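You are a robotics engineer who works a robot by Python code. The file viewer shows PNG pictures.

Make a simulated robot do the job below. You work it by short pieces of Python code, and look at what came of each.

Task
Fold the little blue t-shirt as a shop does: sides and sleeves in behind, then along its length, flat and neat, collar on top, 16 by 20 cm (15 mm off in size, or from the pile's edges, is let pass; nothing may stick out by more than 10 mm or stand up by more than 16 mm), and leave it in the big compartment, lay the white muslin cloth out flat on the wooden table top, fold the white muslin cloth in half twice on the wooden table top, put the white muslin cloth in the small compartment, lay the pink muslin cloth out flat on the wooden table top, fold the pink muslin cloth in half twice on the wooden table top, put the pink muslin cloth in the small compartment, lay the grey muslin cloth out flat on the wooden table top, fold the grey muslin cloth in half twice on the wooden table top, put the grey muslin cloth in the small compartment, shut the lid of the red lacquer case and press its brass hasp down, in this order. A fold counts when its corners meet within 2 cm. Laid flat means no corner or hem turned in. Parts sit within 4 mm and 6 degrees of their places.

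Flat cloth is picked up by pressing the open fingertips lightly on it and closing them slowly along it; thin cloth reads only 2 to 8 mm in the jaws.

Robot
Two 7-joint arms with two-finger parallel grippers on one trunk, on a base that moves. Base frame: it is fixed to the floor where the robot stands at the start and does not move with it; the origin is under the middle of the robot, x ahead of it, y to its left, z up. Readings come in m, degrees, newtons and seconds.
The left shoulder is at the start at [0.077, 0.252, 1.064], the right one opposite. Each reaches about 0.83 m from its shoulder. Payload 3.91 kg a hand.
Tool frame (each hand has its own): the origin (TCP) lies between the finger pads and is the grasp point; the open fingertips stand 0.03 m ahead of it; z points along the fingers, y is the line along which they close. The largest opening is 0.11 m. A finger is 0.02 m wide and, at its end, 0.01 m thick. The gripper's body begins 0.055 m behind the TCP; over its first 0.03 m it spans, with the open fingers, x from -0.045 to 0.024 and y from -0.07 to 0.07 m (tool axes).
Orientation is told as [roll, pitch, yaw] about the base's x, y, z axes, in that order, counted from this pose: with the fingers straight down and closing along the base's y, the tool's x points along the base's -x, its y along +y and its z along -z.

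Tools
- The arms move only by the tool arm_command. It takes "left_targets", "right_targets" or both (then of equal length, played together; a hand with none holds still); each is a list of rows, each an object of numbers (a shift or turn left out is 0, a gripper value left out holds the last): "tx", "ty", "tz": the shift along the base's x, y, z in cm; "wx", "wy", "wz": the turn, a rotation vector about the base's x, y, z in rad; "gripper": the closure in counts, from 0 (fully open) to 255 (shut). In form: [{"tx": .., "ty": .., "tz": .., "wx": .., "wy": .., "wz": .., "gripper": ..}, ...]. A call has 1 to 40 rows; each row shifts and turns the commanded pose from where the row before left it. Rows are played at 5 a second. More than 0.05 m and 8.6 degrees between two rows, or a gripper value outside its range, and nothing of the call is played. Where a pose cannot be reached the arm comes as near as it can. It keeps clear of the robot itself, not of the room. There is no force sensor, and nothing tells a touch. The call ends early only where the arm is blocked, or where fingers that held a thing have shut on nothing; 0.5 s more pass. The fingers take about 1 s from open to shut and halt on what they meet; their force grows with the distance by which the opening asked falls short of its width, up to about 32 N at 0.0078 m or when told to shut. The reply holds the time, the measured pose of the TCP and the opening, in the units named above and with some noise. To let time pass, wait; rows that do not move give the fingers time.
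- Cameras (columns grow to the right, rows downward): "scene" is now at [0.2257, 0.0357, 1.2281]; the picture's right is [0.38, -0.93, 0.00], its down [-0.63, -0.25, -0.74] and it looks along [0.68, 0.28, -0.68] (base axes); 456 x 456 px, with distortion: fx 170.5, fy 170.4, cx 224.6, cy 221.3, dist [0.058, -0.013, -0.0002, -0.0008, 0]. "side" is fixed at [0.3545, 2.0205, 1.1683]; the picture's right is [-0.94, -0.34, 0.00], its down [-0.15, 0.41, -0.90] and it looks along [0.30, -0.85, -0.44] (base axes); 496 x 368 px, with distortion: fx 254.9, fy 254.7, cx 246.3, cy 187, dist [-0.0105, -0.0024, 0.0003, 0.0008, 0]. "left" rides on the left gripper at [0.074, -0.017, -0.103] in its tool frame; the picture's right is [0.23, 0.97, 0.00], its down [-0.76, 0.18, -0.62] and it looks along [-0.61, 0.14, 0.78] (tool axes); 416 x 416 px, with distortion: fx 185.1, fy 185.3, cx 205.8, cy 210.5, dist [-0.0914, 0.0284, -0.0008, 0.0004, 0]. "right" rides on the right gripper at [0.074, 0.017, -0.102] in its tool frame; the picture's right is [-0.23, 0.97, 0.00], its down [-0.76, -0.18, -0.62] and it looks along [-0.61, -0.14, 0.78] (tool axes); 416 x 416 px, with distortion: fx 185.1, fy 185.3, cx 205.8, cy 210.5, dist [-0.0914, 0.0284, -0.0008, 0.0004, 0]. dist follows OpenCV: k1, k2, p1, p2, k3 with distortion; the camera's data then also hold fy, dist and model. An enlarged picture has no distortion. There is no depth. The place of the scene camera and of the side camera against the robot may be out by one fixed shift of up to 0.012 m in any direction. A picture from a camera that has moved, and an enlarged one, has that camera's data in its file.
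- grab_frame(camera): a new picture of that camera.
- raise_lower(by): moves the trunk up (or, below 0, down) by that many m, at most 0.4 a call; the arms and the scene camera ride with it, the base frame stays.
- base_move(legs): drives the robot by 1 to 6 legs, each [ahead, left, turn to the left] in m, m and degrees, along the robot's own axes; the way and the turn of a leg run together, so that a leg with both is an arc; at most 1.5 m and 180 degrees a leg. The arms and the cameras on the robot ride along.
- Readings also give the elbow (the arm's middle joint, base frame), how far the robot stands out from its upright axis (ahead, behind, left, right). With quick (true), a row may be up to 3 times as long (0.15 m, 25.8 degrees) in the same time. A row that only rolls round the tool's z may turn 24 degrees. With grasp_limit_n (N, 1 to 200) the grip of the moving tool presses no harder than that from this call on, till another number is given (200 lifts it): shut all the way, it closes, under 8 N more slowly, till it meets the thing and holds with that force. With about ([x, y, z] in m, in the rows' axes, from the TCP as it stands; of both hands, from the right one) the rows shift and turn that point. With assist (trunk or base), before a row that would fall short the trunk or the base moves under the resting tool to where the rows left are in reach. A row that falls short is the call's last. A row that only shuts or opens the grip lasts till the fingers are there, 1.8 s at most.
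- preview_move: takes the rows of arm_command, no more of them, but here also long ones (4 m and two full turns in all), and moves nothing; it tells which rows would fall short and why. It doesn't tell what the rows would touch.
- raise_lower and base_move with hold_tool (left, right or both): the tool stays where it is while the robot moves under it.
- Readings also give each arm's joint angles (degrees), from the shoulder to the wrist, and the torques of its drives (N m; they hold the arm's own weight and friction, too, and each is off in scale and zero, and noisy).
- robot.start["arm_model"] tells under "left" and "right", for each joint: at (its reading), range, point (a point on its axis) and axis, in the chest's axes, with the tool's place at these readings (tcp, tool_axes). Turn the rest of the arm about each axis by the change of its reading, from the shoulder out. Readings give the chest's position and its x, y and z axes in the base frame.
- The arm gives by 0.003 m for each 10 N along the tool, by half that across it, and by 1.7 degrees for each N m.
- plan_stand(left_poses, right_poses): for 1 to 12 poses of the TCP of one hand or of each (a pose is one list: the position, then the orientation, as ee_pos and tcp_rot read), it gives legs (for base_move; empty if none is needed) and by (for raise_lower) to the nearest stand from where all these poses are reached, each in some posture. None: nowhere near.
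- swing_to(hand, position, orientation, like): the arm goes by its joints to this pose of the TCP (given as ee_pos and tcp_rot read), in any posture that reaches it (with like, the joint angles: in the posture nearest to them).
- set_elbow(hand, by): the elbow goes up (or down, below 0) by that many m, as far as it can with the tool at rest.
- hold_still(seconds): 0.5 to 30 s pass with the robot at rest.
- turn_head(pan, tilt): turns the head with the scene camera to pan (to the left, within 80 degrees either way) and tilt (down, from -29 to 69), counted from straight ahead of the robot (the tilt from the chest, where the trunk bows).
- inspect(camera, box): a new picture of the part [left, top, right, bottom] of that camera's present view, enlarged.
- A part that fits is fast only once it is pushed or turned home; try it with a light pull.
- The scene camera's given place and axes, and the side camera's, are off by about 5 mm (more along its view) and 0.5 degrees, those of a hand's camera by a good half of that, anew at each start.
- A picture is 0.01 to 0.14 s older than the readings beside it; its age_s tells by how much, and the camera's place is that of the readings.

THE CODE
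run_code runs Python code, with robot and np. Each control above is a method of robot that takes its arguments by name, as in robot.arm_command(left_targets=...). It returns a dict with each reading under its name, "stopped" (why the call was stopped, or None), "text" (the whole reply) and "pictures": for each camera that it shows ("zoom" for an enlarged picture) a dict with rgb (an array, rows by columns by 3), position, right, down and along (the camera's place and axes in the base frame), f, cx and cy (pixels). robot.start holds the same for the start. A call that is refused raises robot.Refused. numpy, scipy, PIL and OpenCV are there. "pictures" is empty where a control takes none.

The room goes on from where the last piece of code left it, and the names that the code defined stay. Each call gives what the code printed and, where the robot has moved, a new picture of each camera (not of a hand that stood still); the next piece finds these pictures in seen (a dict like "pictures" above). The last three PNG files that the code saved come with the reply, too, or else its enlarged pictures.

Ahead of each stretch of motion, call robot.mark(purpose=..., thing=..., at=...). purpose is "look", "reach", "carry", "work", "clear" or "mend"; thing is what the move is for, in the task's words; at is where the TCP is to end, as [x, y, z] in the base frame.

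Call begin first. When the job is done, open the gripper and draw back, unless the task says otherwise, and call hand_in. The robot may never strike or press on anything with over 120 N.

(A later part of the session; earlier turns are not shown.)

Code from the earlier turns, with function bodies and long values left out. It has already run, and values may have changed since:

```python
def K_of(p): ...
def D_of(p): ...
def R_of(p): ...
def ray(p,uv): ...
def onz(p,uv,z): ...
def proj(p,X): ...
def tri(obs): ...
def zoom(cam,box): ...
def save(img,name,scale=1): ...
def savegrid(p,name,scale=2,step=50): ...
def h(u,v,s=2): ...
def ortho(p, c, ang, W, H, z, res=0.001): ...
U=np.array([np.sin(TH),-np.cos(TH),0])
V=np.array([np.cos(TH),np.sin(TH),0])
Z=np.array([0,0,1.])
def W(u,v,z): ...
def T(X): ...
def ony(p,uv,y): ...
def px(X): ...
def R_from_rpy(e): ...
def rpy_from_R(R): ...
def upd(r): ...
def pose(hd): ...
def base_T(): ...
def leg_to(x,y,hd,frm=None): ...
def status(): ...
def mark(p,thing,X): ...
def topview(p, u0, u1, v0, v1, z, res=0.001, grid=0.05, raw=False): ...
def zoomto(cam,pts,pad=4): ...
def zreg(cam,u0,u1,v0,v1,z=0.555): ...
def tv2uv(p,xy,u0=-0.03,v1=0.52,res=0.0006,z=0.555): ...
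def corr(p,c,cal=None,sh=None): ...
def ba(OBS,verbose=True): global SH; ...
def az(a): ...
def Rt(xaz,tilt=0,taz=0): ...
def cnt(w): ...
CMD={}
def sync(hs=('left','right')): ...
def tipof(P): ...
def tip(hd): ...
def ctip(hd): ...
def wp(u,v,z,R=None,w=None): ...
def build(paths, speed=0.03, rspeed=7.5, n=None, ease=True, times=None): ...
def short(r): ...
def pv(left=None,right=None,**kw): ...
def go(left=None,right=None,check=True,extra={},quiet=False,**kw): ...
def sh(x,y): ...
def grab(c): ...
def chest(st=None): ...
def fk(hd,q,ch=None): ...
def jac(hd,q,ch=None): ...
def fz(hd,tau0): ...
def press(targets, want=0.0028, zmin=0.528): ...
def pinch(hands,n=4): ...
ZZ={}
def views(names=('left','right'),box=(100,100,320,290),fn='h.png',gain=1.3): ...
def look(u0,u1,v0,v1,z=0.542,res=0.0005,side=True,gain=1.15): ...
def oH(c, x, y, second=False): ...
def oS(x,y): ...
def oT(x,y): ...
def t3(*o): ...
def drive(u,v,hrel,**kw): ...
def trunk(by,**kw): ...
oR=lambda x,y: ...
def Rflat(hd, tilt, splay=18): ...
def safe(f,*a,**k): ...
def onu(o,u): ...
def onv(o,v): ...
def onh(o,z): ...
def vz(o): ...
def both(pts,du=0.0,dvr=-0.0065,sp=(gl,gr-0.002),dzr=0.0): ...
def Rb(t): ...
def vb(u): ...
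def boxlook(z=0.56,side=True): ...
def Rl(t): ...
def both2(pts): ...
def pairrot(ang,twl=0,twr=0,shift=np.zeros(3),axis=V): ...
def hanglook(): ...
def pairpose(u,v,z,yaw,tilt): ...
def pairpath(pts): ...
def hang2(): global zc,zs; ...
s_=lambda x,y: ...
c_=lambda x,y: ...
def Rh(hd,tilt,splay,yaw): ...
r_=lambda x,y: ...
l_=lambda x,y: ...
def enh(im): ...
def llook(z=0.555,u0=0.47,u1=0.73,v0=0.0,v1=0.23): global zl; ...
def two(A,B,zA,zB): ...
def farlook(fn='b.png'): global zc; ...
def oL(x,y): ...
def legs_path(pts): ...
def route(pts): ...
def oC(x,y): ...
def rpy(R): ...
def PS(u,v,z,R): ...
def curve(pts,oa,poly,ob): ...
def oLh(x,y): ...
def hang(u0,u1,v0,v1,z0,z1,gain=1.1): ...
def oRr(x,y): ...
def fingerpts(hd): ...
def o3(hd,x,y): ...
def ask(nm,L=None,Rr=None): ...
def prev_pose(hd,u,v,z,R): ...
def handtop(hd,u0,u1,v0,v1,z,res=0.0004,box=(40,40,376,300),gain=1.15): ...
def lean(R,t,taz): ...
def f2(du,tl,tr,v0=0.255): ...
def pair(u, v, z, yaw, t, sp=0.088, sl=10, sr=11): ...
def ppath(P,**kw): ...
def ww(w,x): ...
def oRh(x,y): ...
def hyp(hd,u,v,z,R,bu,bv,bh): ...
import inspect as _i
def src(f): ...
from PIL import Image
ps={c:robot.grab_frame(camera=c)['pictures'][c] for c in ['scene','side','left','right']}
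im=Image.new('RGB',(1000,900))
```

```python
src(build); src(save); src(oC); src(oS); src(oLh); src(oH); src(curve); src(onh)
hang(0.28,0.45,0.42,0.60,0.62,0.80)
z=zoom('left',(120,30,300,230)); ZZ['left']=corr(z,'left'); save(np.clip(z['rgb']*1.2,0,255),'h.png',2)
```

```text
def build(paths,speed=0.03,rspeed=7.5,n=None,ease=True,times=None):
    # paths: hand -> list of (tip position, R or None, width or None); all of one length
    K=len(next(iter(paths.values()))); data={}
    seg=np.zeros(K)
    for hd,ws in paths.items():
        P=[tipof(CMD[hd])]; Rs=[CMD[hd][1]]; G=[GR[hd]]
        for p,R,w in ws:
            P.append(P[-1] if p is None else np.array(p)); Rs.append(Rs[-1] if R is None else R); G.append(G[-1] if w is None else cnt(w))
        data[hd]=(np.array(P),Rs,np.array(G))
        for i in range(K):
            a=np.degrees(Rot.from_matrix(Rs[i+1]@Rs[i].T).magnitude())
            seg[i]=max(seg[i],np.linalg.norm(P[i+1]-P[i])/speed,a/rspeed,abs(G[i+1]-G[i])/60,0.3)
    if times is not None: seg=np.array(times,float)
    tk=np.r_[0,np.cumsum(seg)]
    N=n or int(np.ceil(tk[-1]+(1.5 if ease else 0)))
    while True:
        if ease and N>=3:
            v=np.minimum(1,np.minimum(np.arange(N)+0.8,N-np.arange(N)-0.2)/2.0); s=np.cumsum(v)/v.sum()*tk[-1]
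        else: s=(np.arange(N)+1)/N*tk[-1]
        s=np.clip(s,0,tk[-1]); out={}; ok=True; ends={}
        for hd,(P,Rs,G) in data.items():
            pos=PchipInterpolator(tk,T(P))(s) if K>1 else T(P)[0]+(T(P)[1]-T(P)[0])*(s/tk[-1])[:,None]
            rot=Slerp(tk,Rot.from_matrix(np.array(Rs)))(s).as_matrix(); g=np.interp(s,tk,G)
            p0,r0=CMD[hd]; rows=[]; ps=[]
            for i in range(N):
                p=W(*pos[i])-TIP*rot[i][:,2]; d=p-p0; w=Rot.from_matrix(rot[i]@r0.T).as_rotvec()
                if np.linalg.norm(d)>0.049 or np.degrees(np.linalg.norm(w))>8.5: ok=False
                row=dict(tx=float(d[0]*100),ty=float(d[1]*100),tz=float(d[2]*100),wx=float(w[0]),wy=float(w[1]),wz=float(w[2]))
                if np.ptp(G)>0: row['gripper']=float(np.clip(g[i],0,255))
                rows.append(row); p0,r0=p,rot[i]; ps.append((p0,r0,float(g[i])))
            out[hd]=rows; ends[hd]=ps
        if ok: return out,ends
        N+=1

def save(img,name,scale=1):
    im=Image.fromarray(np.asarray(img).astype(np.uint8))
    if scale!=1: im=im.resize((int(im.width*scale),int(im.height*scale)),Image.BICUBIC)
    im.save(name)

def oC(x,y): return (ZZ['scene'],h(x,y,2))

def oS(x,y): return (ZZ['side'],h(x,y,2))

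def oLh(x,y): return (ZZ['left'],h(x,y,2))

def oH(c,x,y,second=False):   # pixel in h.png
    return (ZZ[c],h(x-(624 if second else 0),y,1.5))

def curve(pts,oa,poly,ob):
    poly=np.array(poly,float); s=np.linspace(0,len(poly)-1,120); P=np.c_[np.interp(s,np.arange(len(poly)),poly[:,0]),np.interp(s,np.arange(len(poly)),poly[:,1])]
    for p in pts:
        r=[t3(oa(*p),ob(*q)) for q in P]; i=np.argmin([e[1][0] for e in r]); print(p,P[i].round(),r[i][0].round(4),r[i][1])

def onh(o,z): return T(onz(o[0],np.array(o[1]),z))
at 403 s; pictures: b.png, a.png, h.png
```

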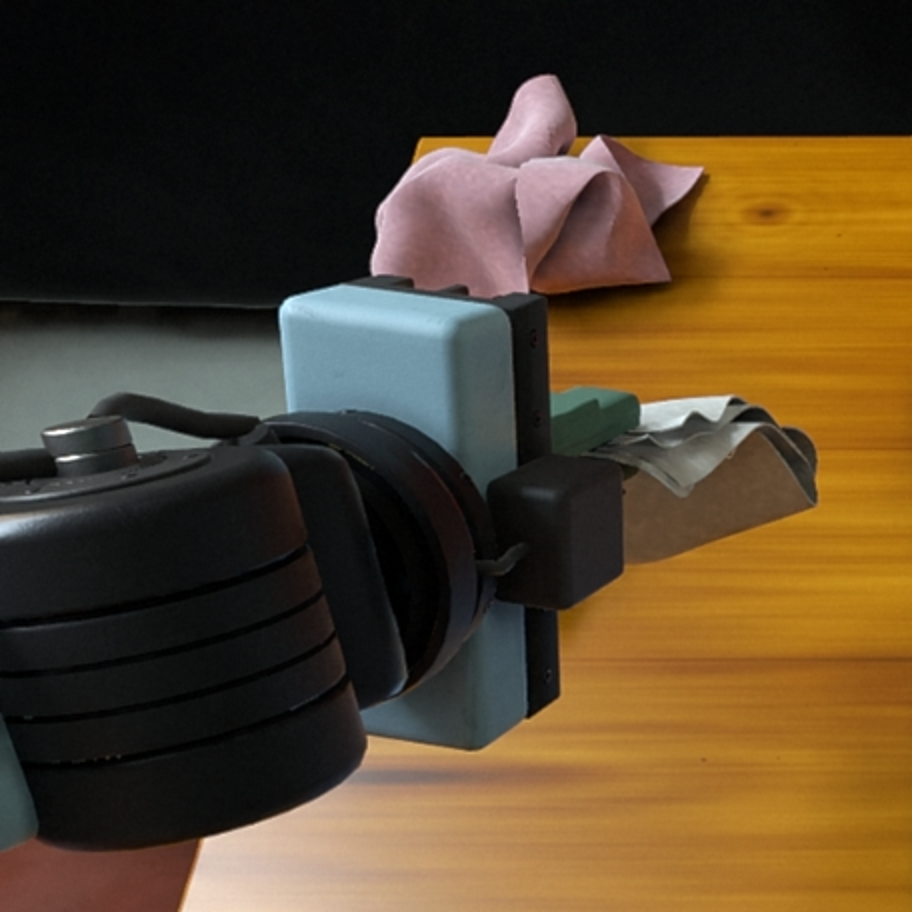

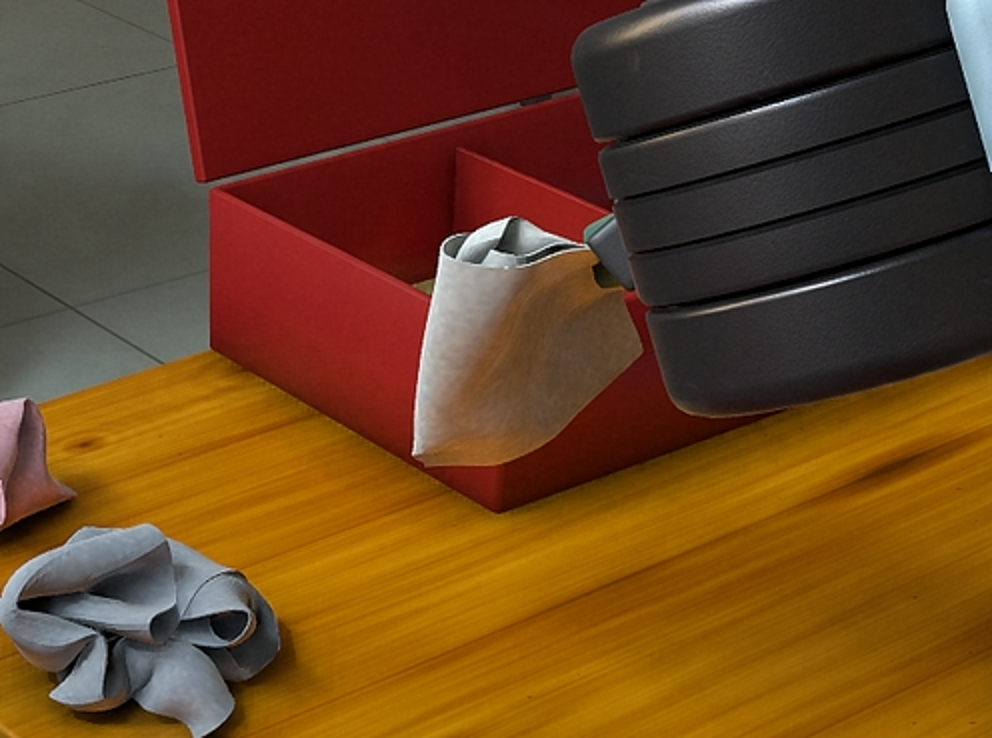

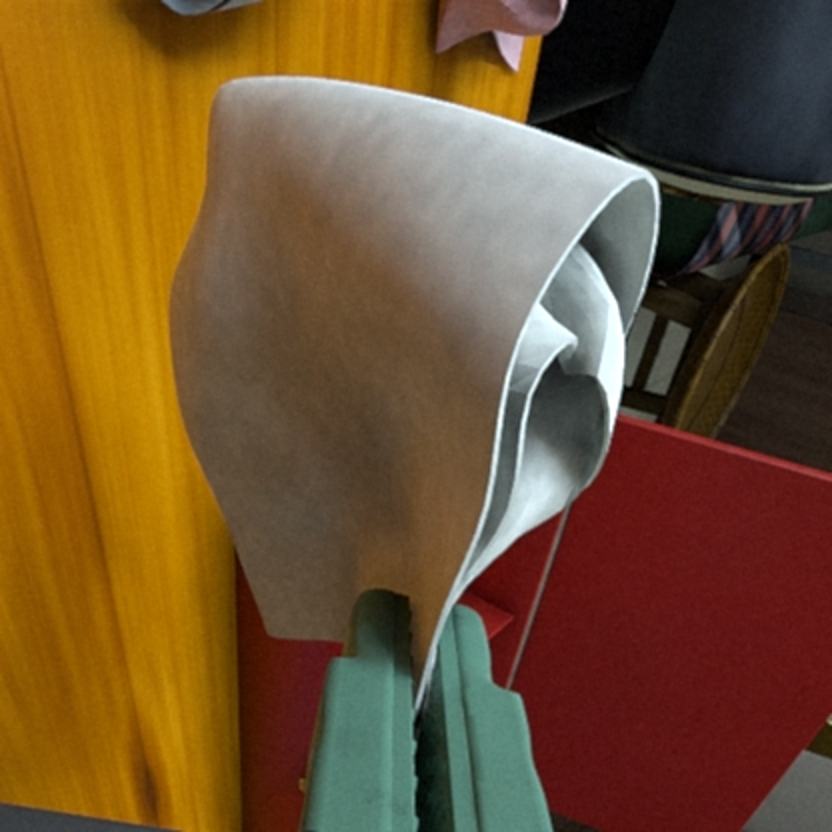

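```python
mark('carry','white muslin cloth',W(0.57,0.275,0.60))
drive(-0.288,0.28,-135,hold_tool='left')
status()
print(tip('left'),tip('right'))
```

```text
t 410.7 stopped None base [  -0.2865    0.276  -136.6   ] chest [-0.2466  0.2351  1.0735] travel [-0.326, 0.189]
left [0.3199 0.4724 0.762 ] w 0.0036 q [73.4, 111.6, -104.8, 133.0, -27.8, -53.5, 45.4] elbow [0.132  0.6667 1.1299]
right [-0.1181 -0.1959  0.69  ] w 0.0273 q [116.3, 41.3, -115.4, 107.4, 75.8, -63.7, -19.0] elbow [-0.3791 -0.2806  1.023 ]
[0.344  0.4675 0.7448] [-0.118  -0.1959  0.66  ]
at 411 s; pictures: scene, right, left, side
```

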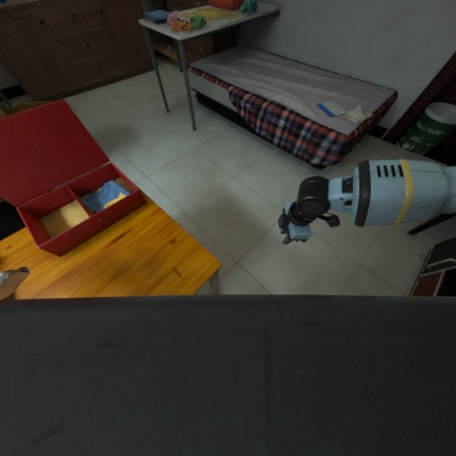

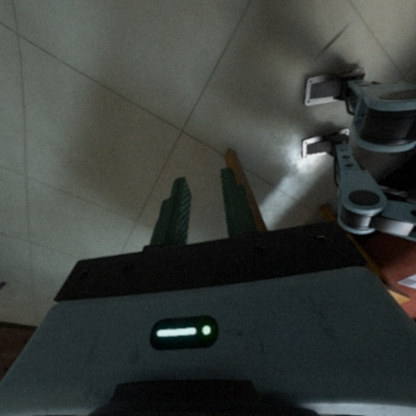

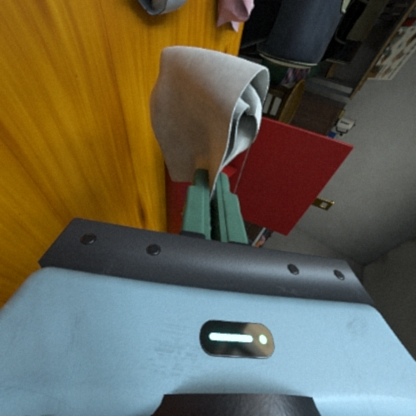

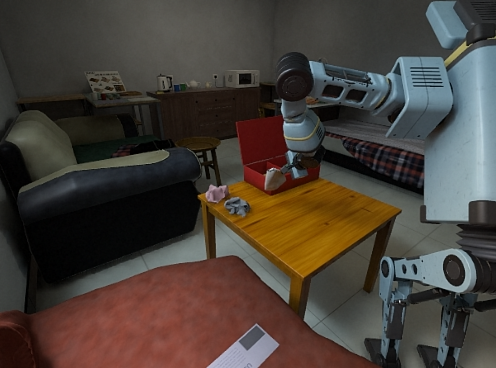

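```python
mark('look','small compartment',W(*tip('left')))
r=upd(robot.turn_head(pan=50,tilt=45))
look(0.42,0.80,0.0,0.45,z=0.629,res=0.0005,side=False)
p=ZZ['scene']; save(np.clip(p['rgb']*1.3,0,255),'c.png',2)
```

```text
at 412 s; pictures: scene, side, b.png, c.png
```

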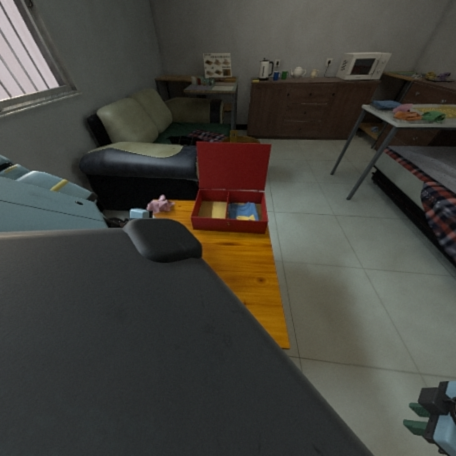

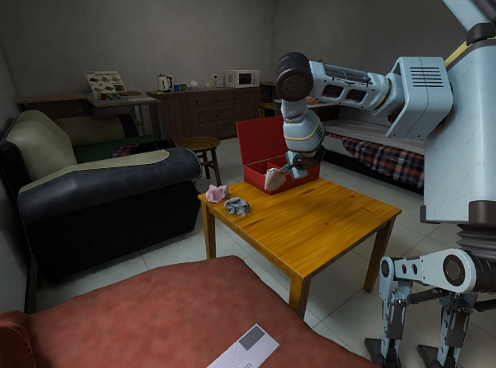

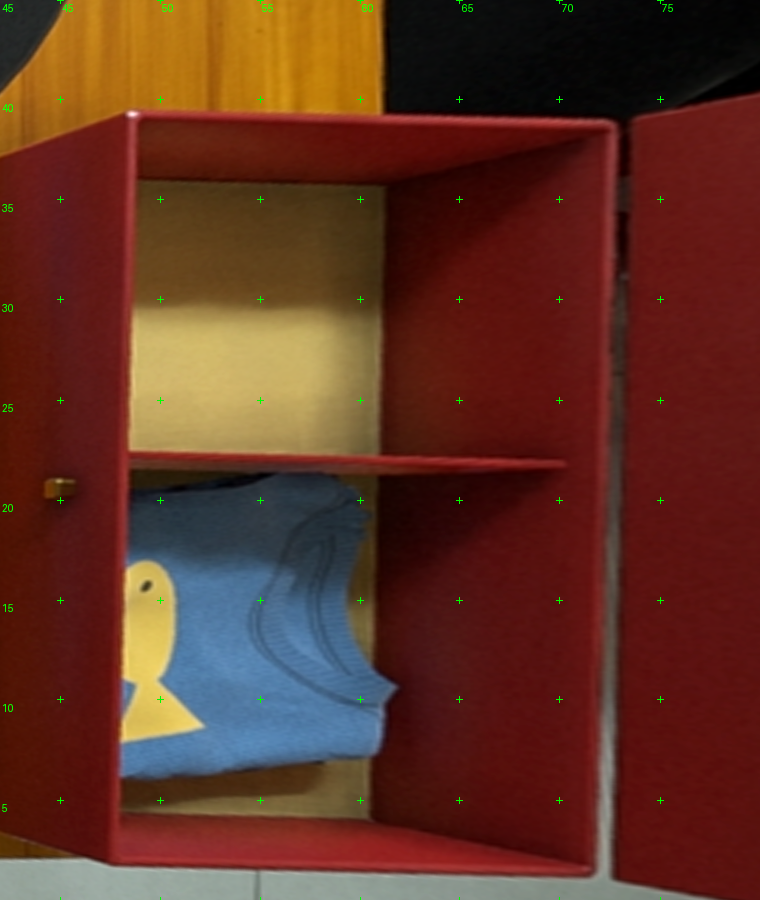

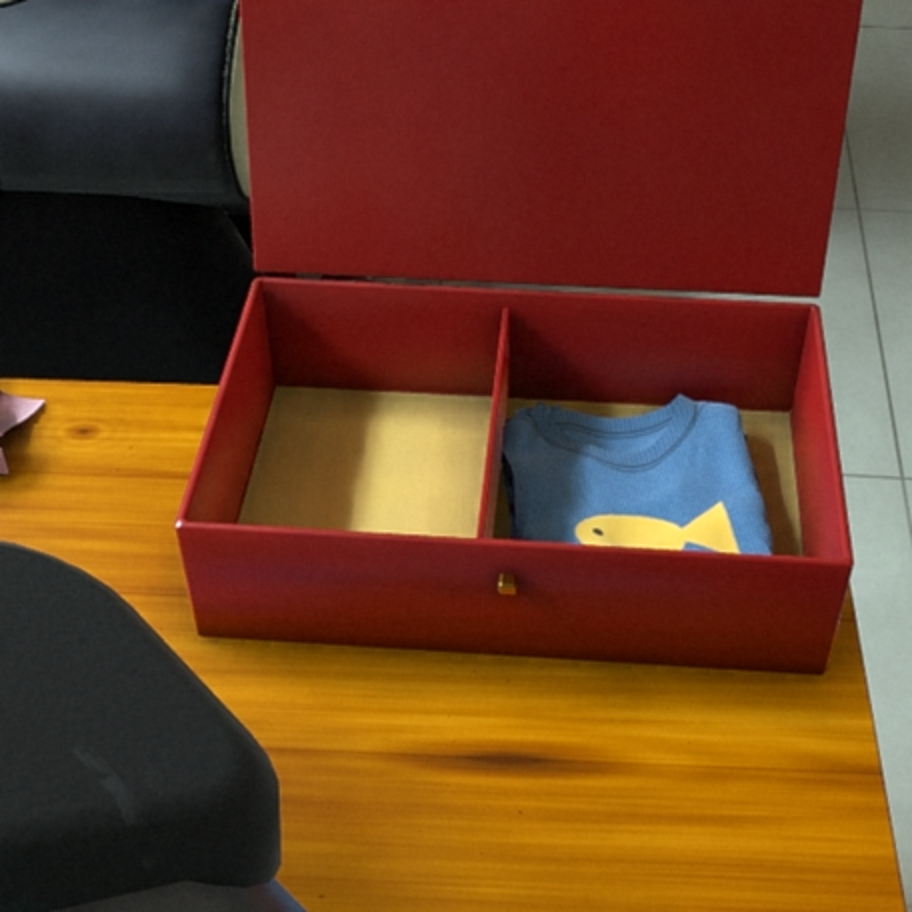

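```python
t0=np.array([0.34,0.48,0.745])
for nm,a,b in [('centre',(416,457),(222,87)),('f1hem',(641,352),(268,635)),('f2top',(443,245),(650,180))]:
    X,e=t3(oS(*a),oLh(*b)); print(nm,X.round(3),(X-t0).round(3),e)
R=CMD['left'][1]; print(R.T@U,R.T@V,R.T@Z)
for (u,v,z,t) in [(0.60,0.275,0.74,55),(0.65,0.275,0.70,55),(0.66,0.275,0.66,45),(0.63,0.275,0.63,42),(0.60,0.275,0.60,35),(0.57,0.275,0.575,30),(0.56,0.275,0.565,25)]:
    for xa in (90,80):
        print(u,z,t,xa,prev_pose('left',u,v,z,Rt(xa,t,xa-90))[:150].replace('\n',' '))
```

```text
centre [0.363 0.557 0.666] [ 0.023  0.077 -0.079] [1.4 1.4]
f1hem [0.365 0.43  0.676] [ 0.025 -0.05  -0.069] [2. 2.]
f2top [0.344 0.562 0.763] [0.004 0.082 0.018] [1.3 1.3]
[0.1942 0.5635 0.803 ] [ 0.9809 -0.1072 -0.1621] [-0.0052  0.8191 -0.5736]
0.6 0.74 55 90 every row is in reach
0.6 0.74 55 80 every row is in reach
0.65 0.7 55 90 every row is in reach
0.65 0.7 55 80 every row is in reach
0.66 0.66 45 90 every row is in reach
0.66 0.66 45 80 every row is in reach
0.63 0.63 42 90 every row is in reach
0.63 0.63 42 80 every row is in reach
0.6 0.6 35 90 every row is in reach
0.6 0.6 35 80 every row is in reach
0.57 0.575 30 90 every row is in reach
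0.57 0.575 30 80 every row is in reach
0.56 0.565 25 90 every row is in reach
0.56 0.565 25 80 every row is in reach
at 413 s; pictures: scene, side
```

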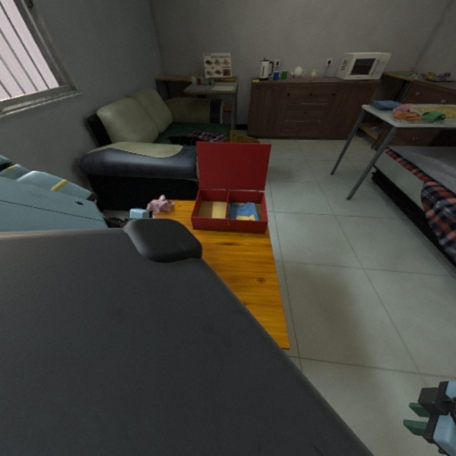

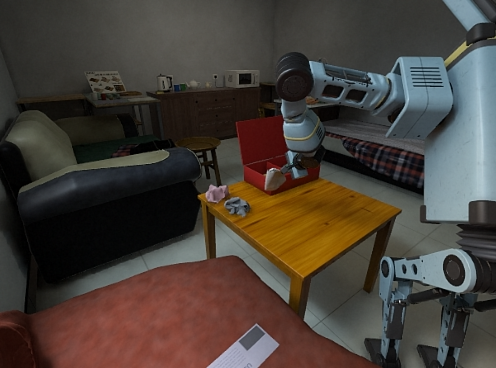

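```python
mark('carry','white muslin cloth',W(0.612,0.29,0.572))
path=[wp(0.47,0.36,0.755,Rt(81,55,351)),wp(0.60,0.295,0.735,Rt(82,53,352)),wp(0.655,0.288,0.685,Rt(83,49,353)),wp(0.668,0.288,0.64,Rt(83,45,353))]
pv(left=path+[wp(0.645,0.288,0.602,Rt(83,38,353)),wp(0.613,0.288,0.573,Rt(83,30,353))],speed=0.025)
go(left=path,speed=0.025)
hang(0.48,0.74,0.2,0.42,0.54,0.70)
z=zoom('left',(90,20,320,250)); ZZ['left']=corr(z,'left'); save(np.clip(z['rgb']*1.2,0,255),'h.png',2)
```

```text
preview 23 rows: every row is in reach
left tip [0.6679 0.2881 0.6399] err mm [-0.1012  0.0755 -0.1132] w 0.0036 rot err 0.14 rows 19
at 417 s; pictures: scene, left, side, b.png, a.png, h.png
```

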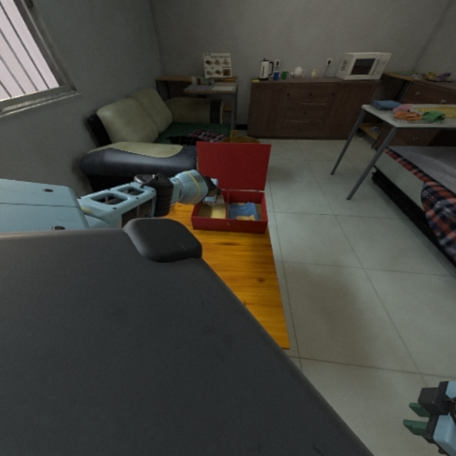

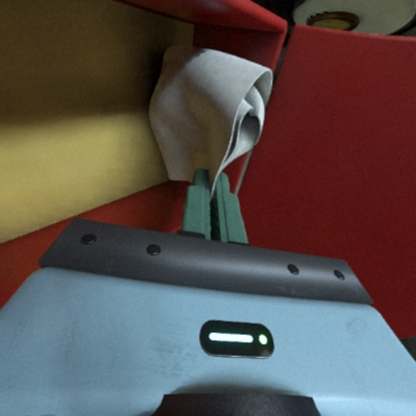

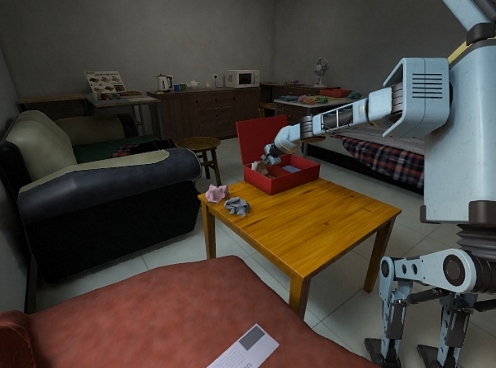

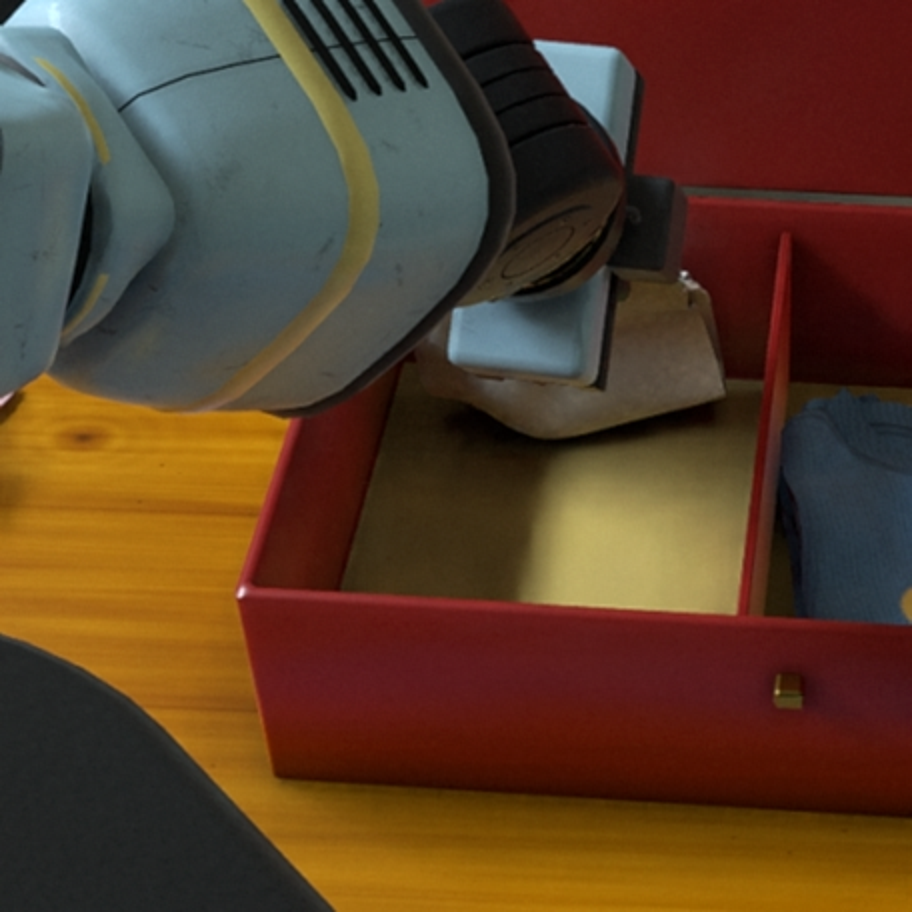

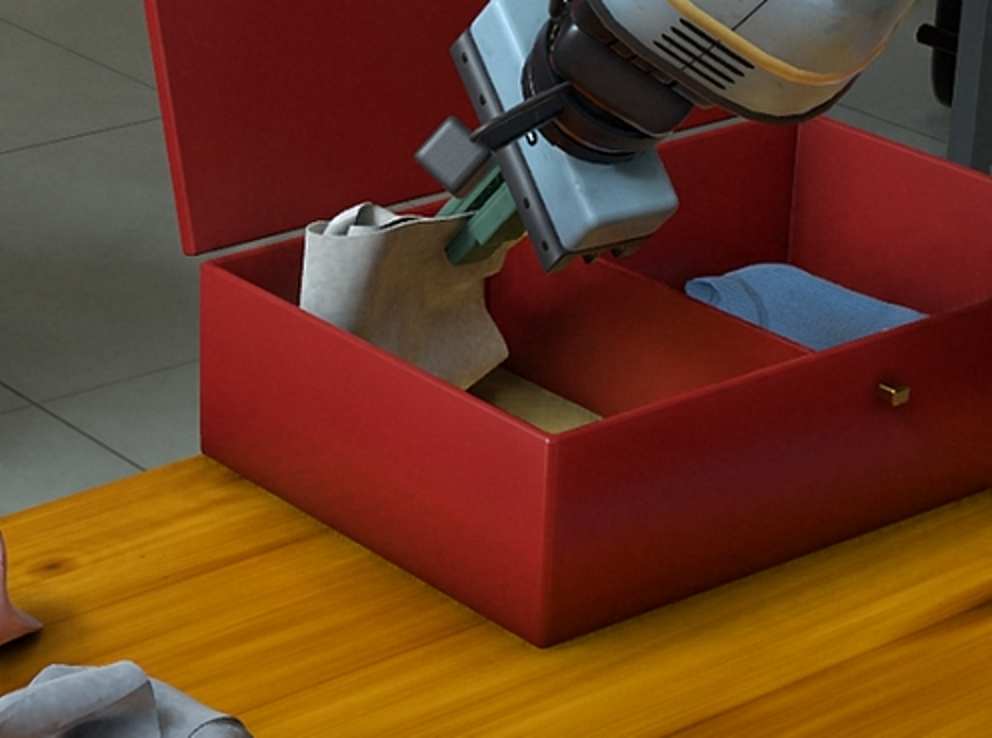

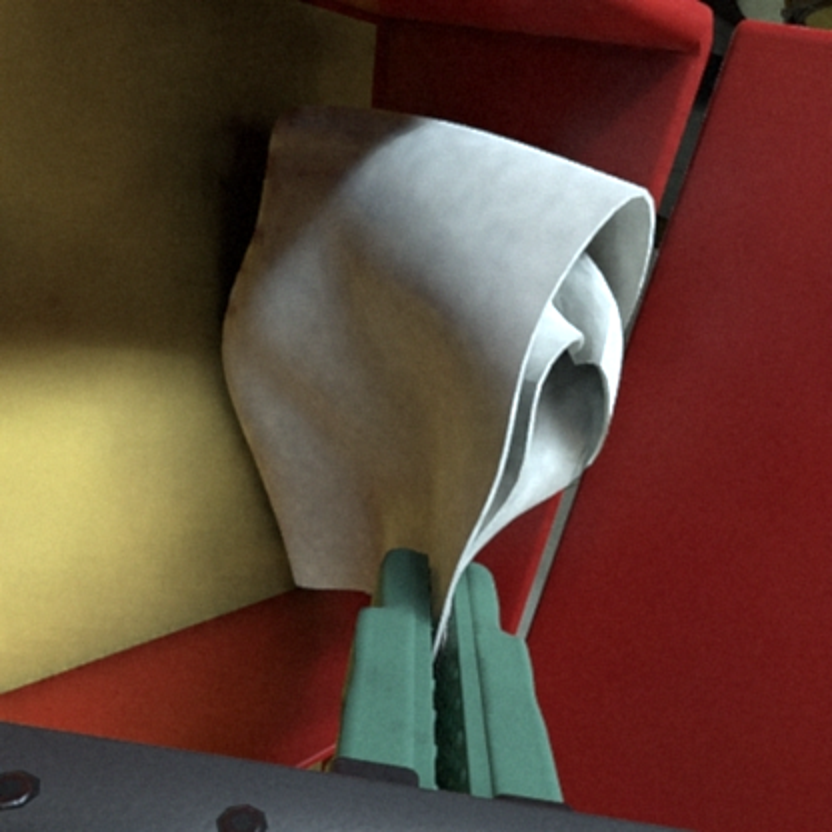

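```python
go(left=[wp(0.664,0.288,0.622,Rt(83,45,353)),wp(0.642,0.288,0.600,Rt(83,40,353)),wp(0.616,0.288,0.582,Rt(83,34,353))],speed=0.015)
hang(0.48,0.74,0.2,0.42,0.54,0.70)
z=zoom('left',(90,20,320,250)); ZZ['left']=corr(z,'left'); save(np.clip(z['rgb']*1.2,0,255),'h.png',2)
```

```text
left tip [0.616  0.2875 0.5814] err mm [ 0.0248 -0.4856 -0.6002] w 0.0036 rot err 0.22 rows 7
at 420 s; pictures: scene, left, side, b.png, a.png, h.png
```

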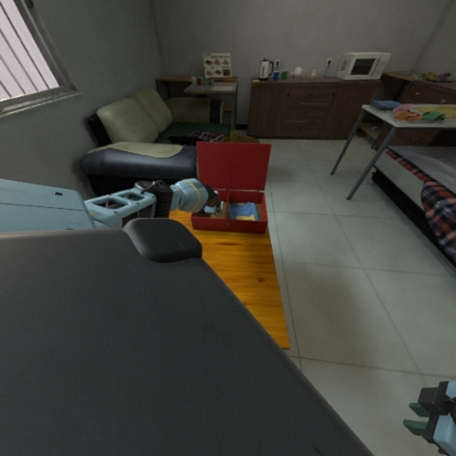

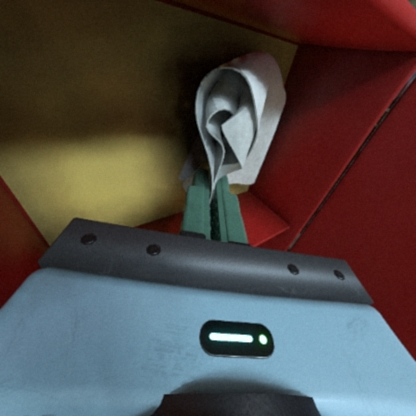

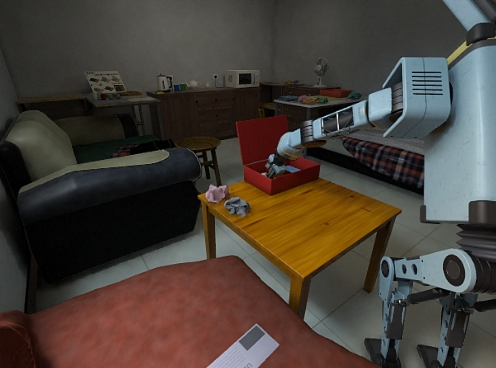

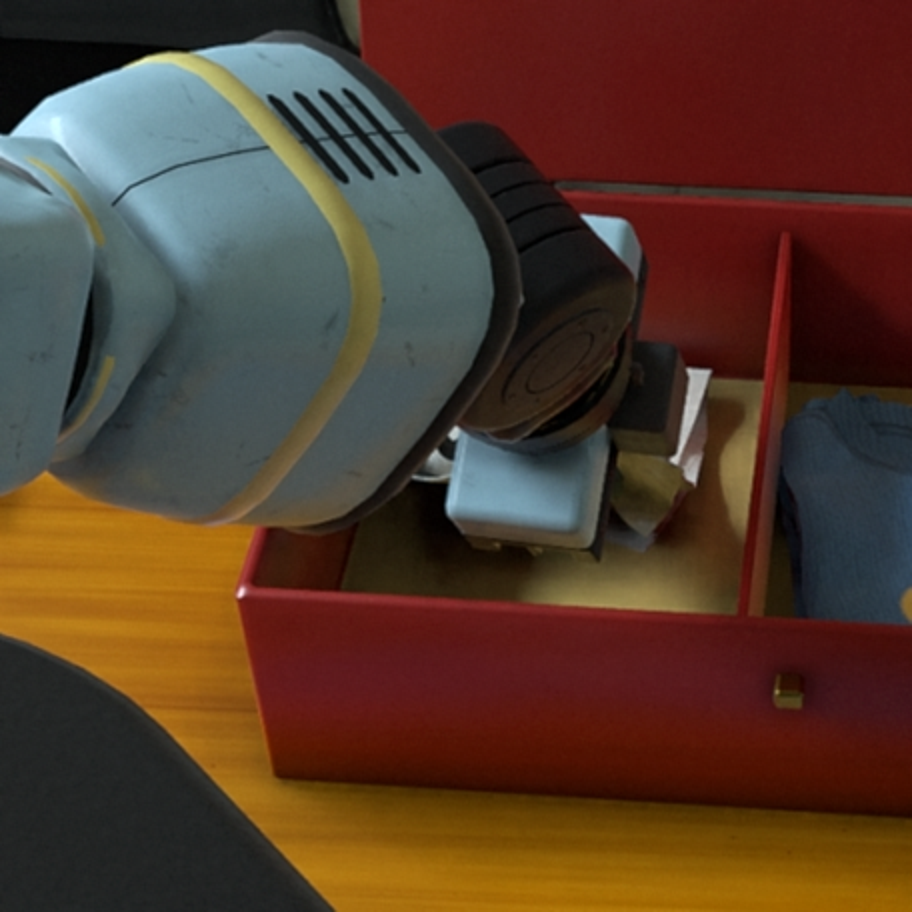

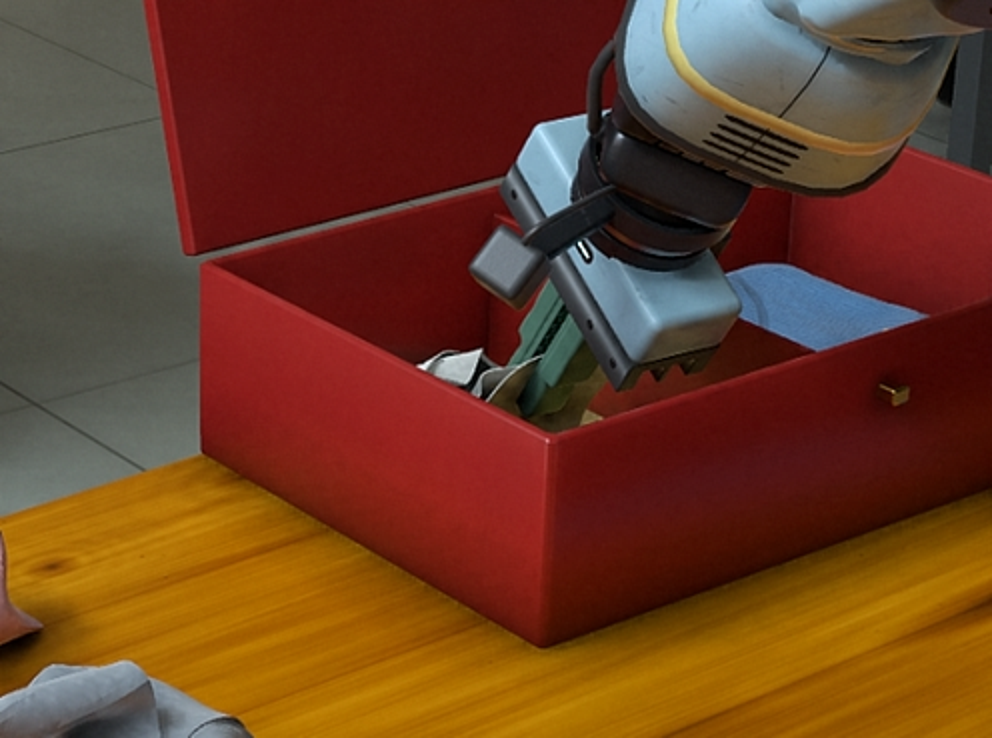

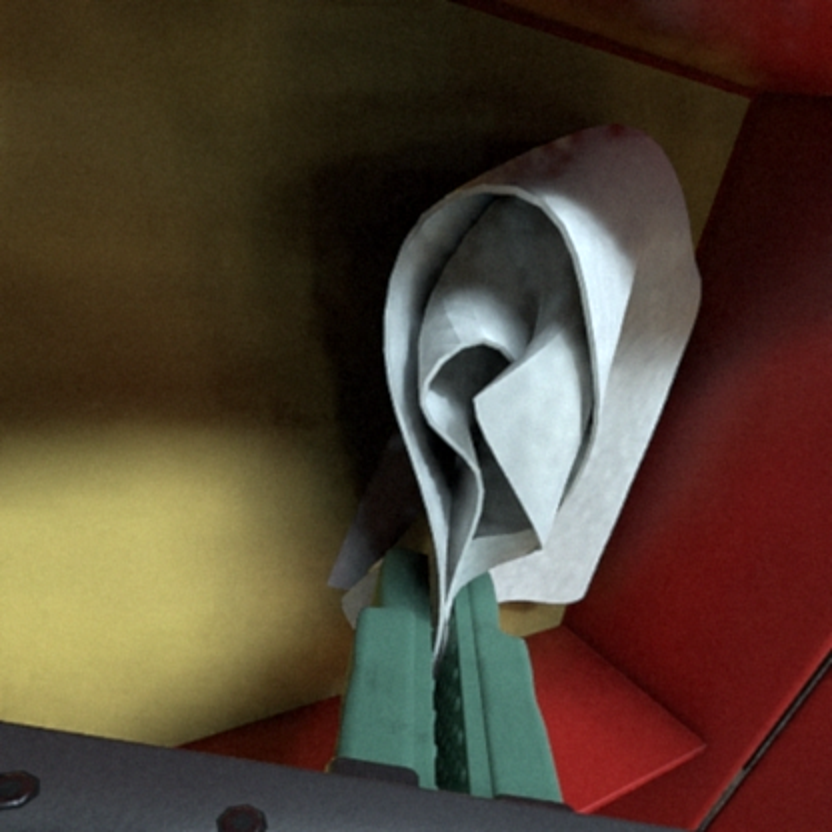

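```python
for a in [(620,128),(700,285),(585,600),(330,585)]:
    print(a,onh(oLh(*a),0.548).round(3))
print(t3(oLh(585,600),oC(711,370)),t3(oLh(330,585),oC(643,548)),t3(oLh(343,600),oC(645,535)))
print('case corner floor',onh(oLh(750,97),0.541),onh(oLh(565,625),0.541))
z=zoom('left',(150,130,270,220)); save(np.clip(z['rgb']*1.5,0,255),'h.png',2)
z=zoomto('scene',[W(0.6,0.23,0.54),W(0.7,0.28,0.6),W(0.6,0.28,0.54)]); save(np.clip(z['rgb']*1.6,0,255),'c.png',2)
```

```text
(620, 128) [0.672 0.376 0.548]
(700, 285) [0.721 0.348 0.548]
(585, 600) [0.722 0.238 0.548]
(330, 585) [0.605 0.274 0.548]
(array([0.706 , 0.2483, 0.5569]), array([1.9, 1.9])) (array([0.6086, 0.2691, 0.5415]), array([0.1, 0.1])) (array([0.6092, 0.2681, 0.5482]), array([0.1, 0.1]))
case corner floor [0.7229 0.3871 0.541 ] [0.7244 0.2196 0.541 ]
at 420 s; pictures: h.png, c.png
```

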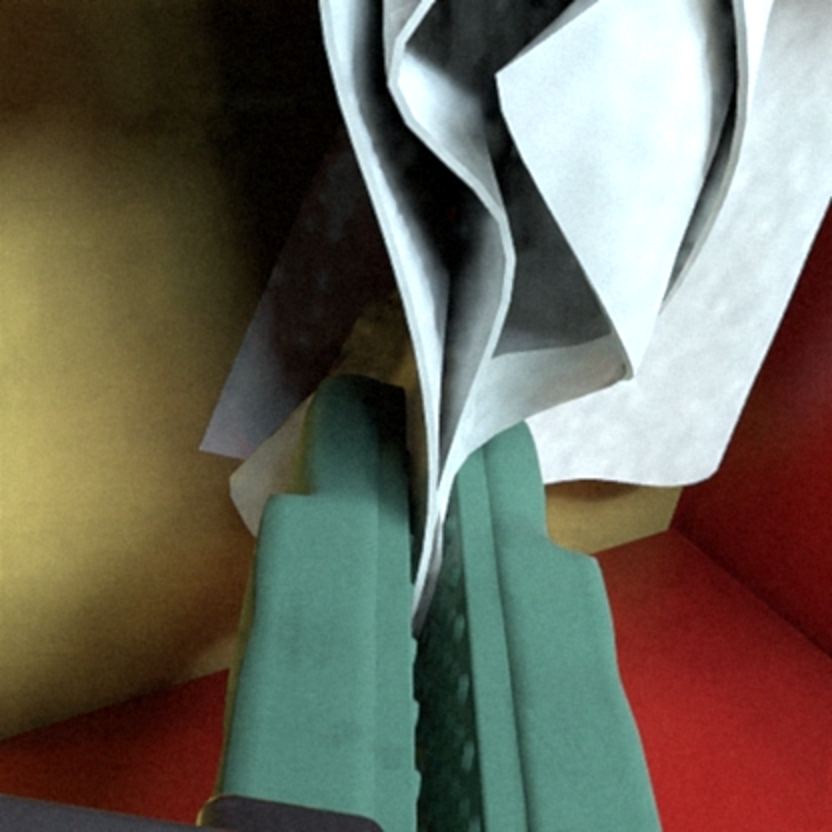

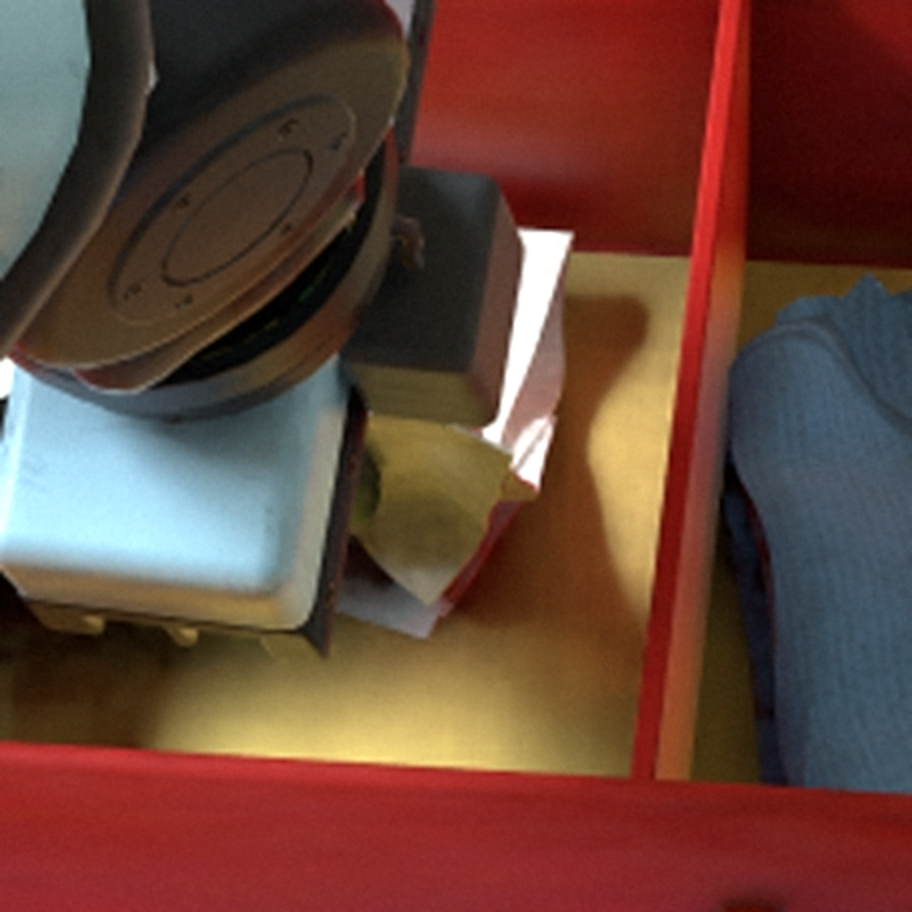

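```python
go(left=[wp(0.600,0.288,0.592,Rt(84,30,354)),wp(0.578,0.288,0.590,Rt(85,25,355))],speed=0.012)
z=zoom('left',(110,20,320,230)); ZZ['left']=corr(z,'left'); save(np.clip(z['rgb']*1.3,0,255),'h.png',2)
z=zoomto('scene',[W(0.54,0.23,0.54),W(0.7,0.23,0.6),W(0.6,0.36,0.54)]); ZZ['scene']=corr(z,'scene'); save(np.clip(z['rgb']*1.6,0,255),'c.png',2)
```

```text
left tip [0.5783 0.2879 0.5903] err mm [ 0.2821 -0.0857  0.3109] w 0.0036 rot err 0.2 rows 5
at 421 s; pictures: scene, left, side, h.png, c.png
```

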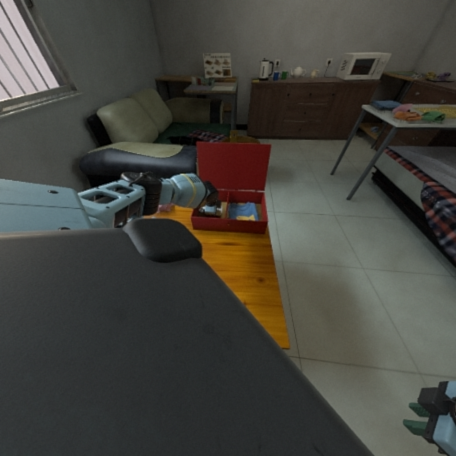

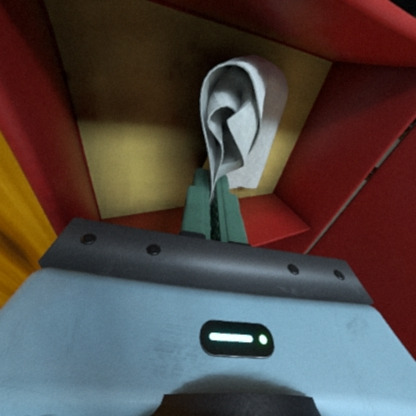

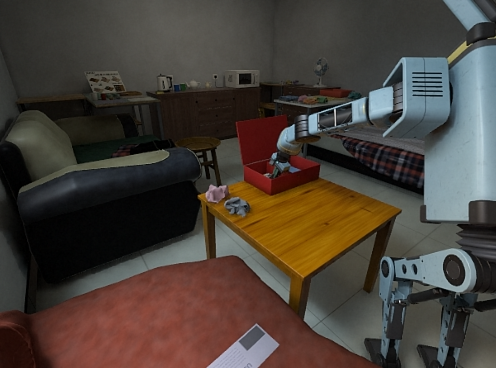

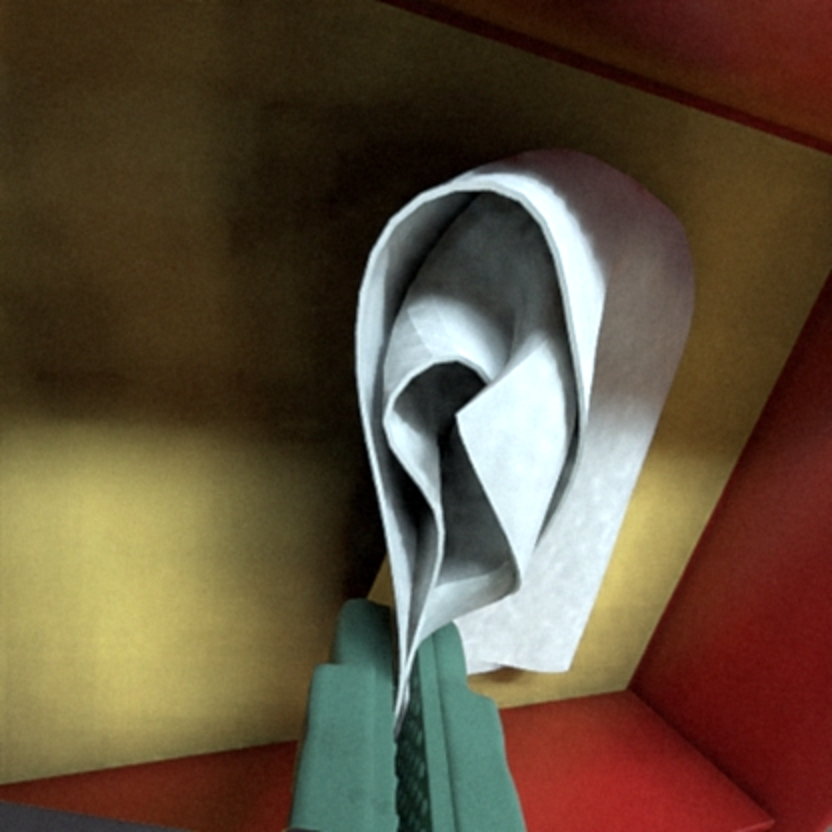

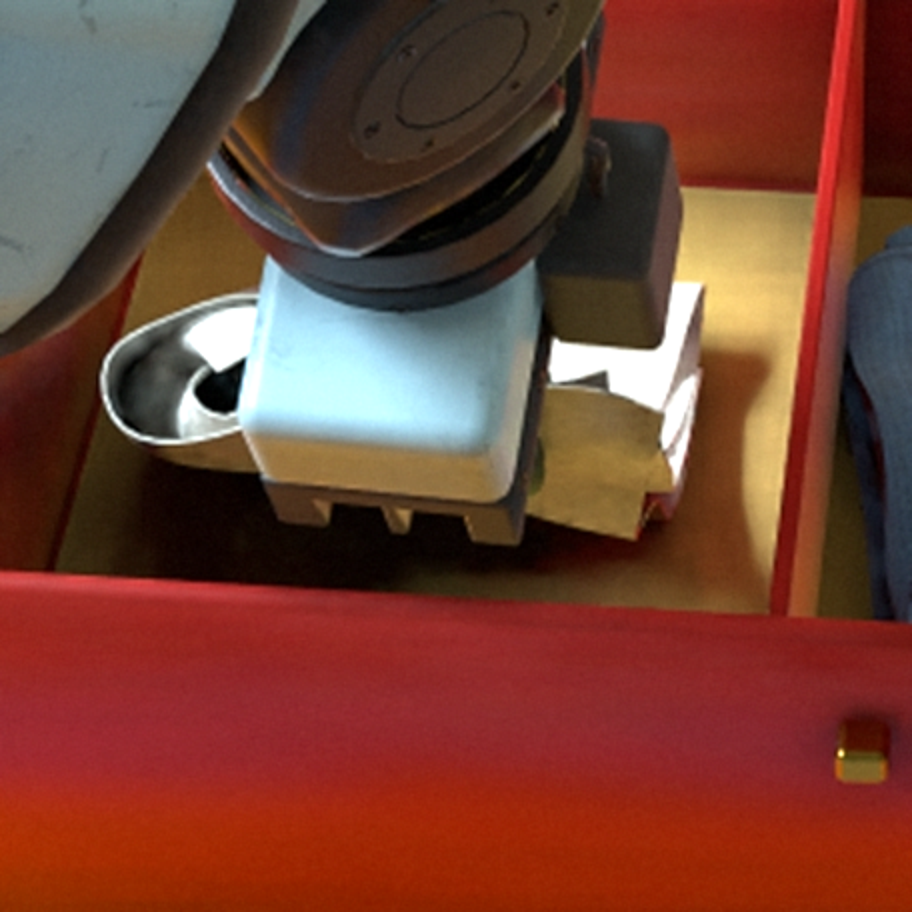

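```python
mark('clear','white muslin cloth',W(0.555,0.29,0.655))
R=Rt(85,25,355)
go(left=[wp(0.574,0.288,0.589,R,0.022),wp(0.560,0.289,0.604,R,0.03),wp(0.552,0.29,0.655,R,0.03)],times=[4,3,3])
z=zoom('left',(90,30,320,260)); ZZ['left']=corr(z,'left'); save(np.clip(z['rgb']*1.3,0,255),'h.png',2)
z=zoomto('scene',[W(0.54,0.23,0.54),W(0.7,0.23,0.6),W(0.6,0.38,0.54)]); ZZ['scene']=corr(z,'scene'); save(np.clip(z['rgb']*1.3,0,255),'c.png',2)
```

```text
left tip [0.5525 0.29   0.6545] err mm [ 0.4631 -0.025  -0.4891] w 0.0299 rot err 0.22 rows 12
at 429 s; pictures: scene, left, side, h.png, c.png
```

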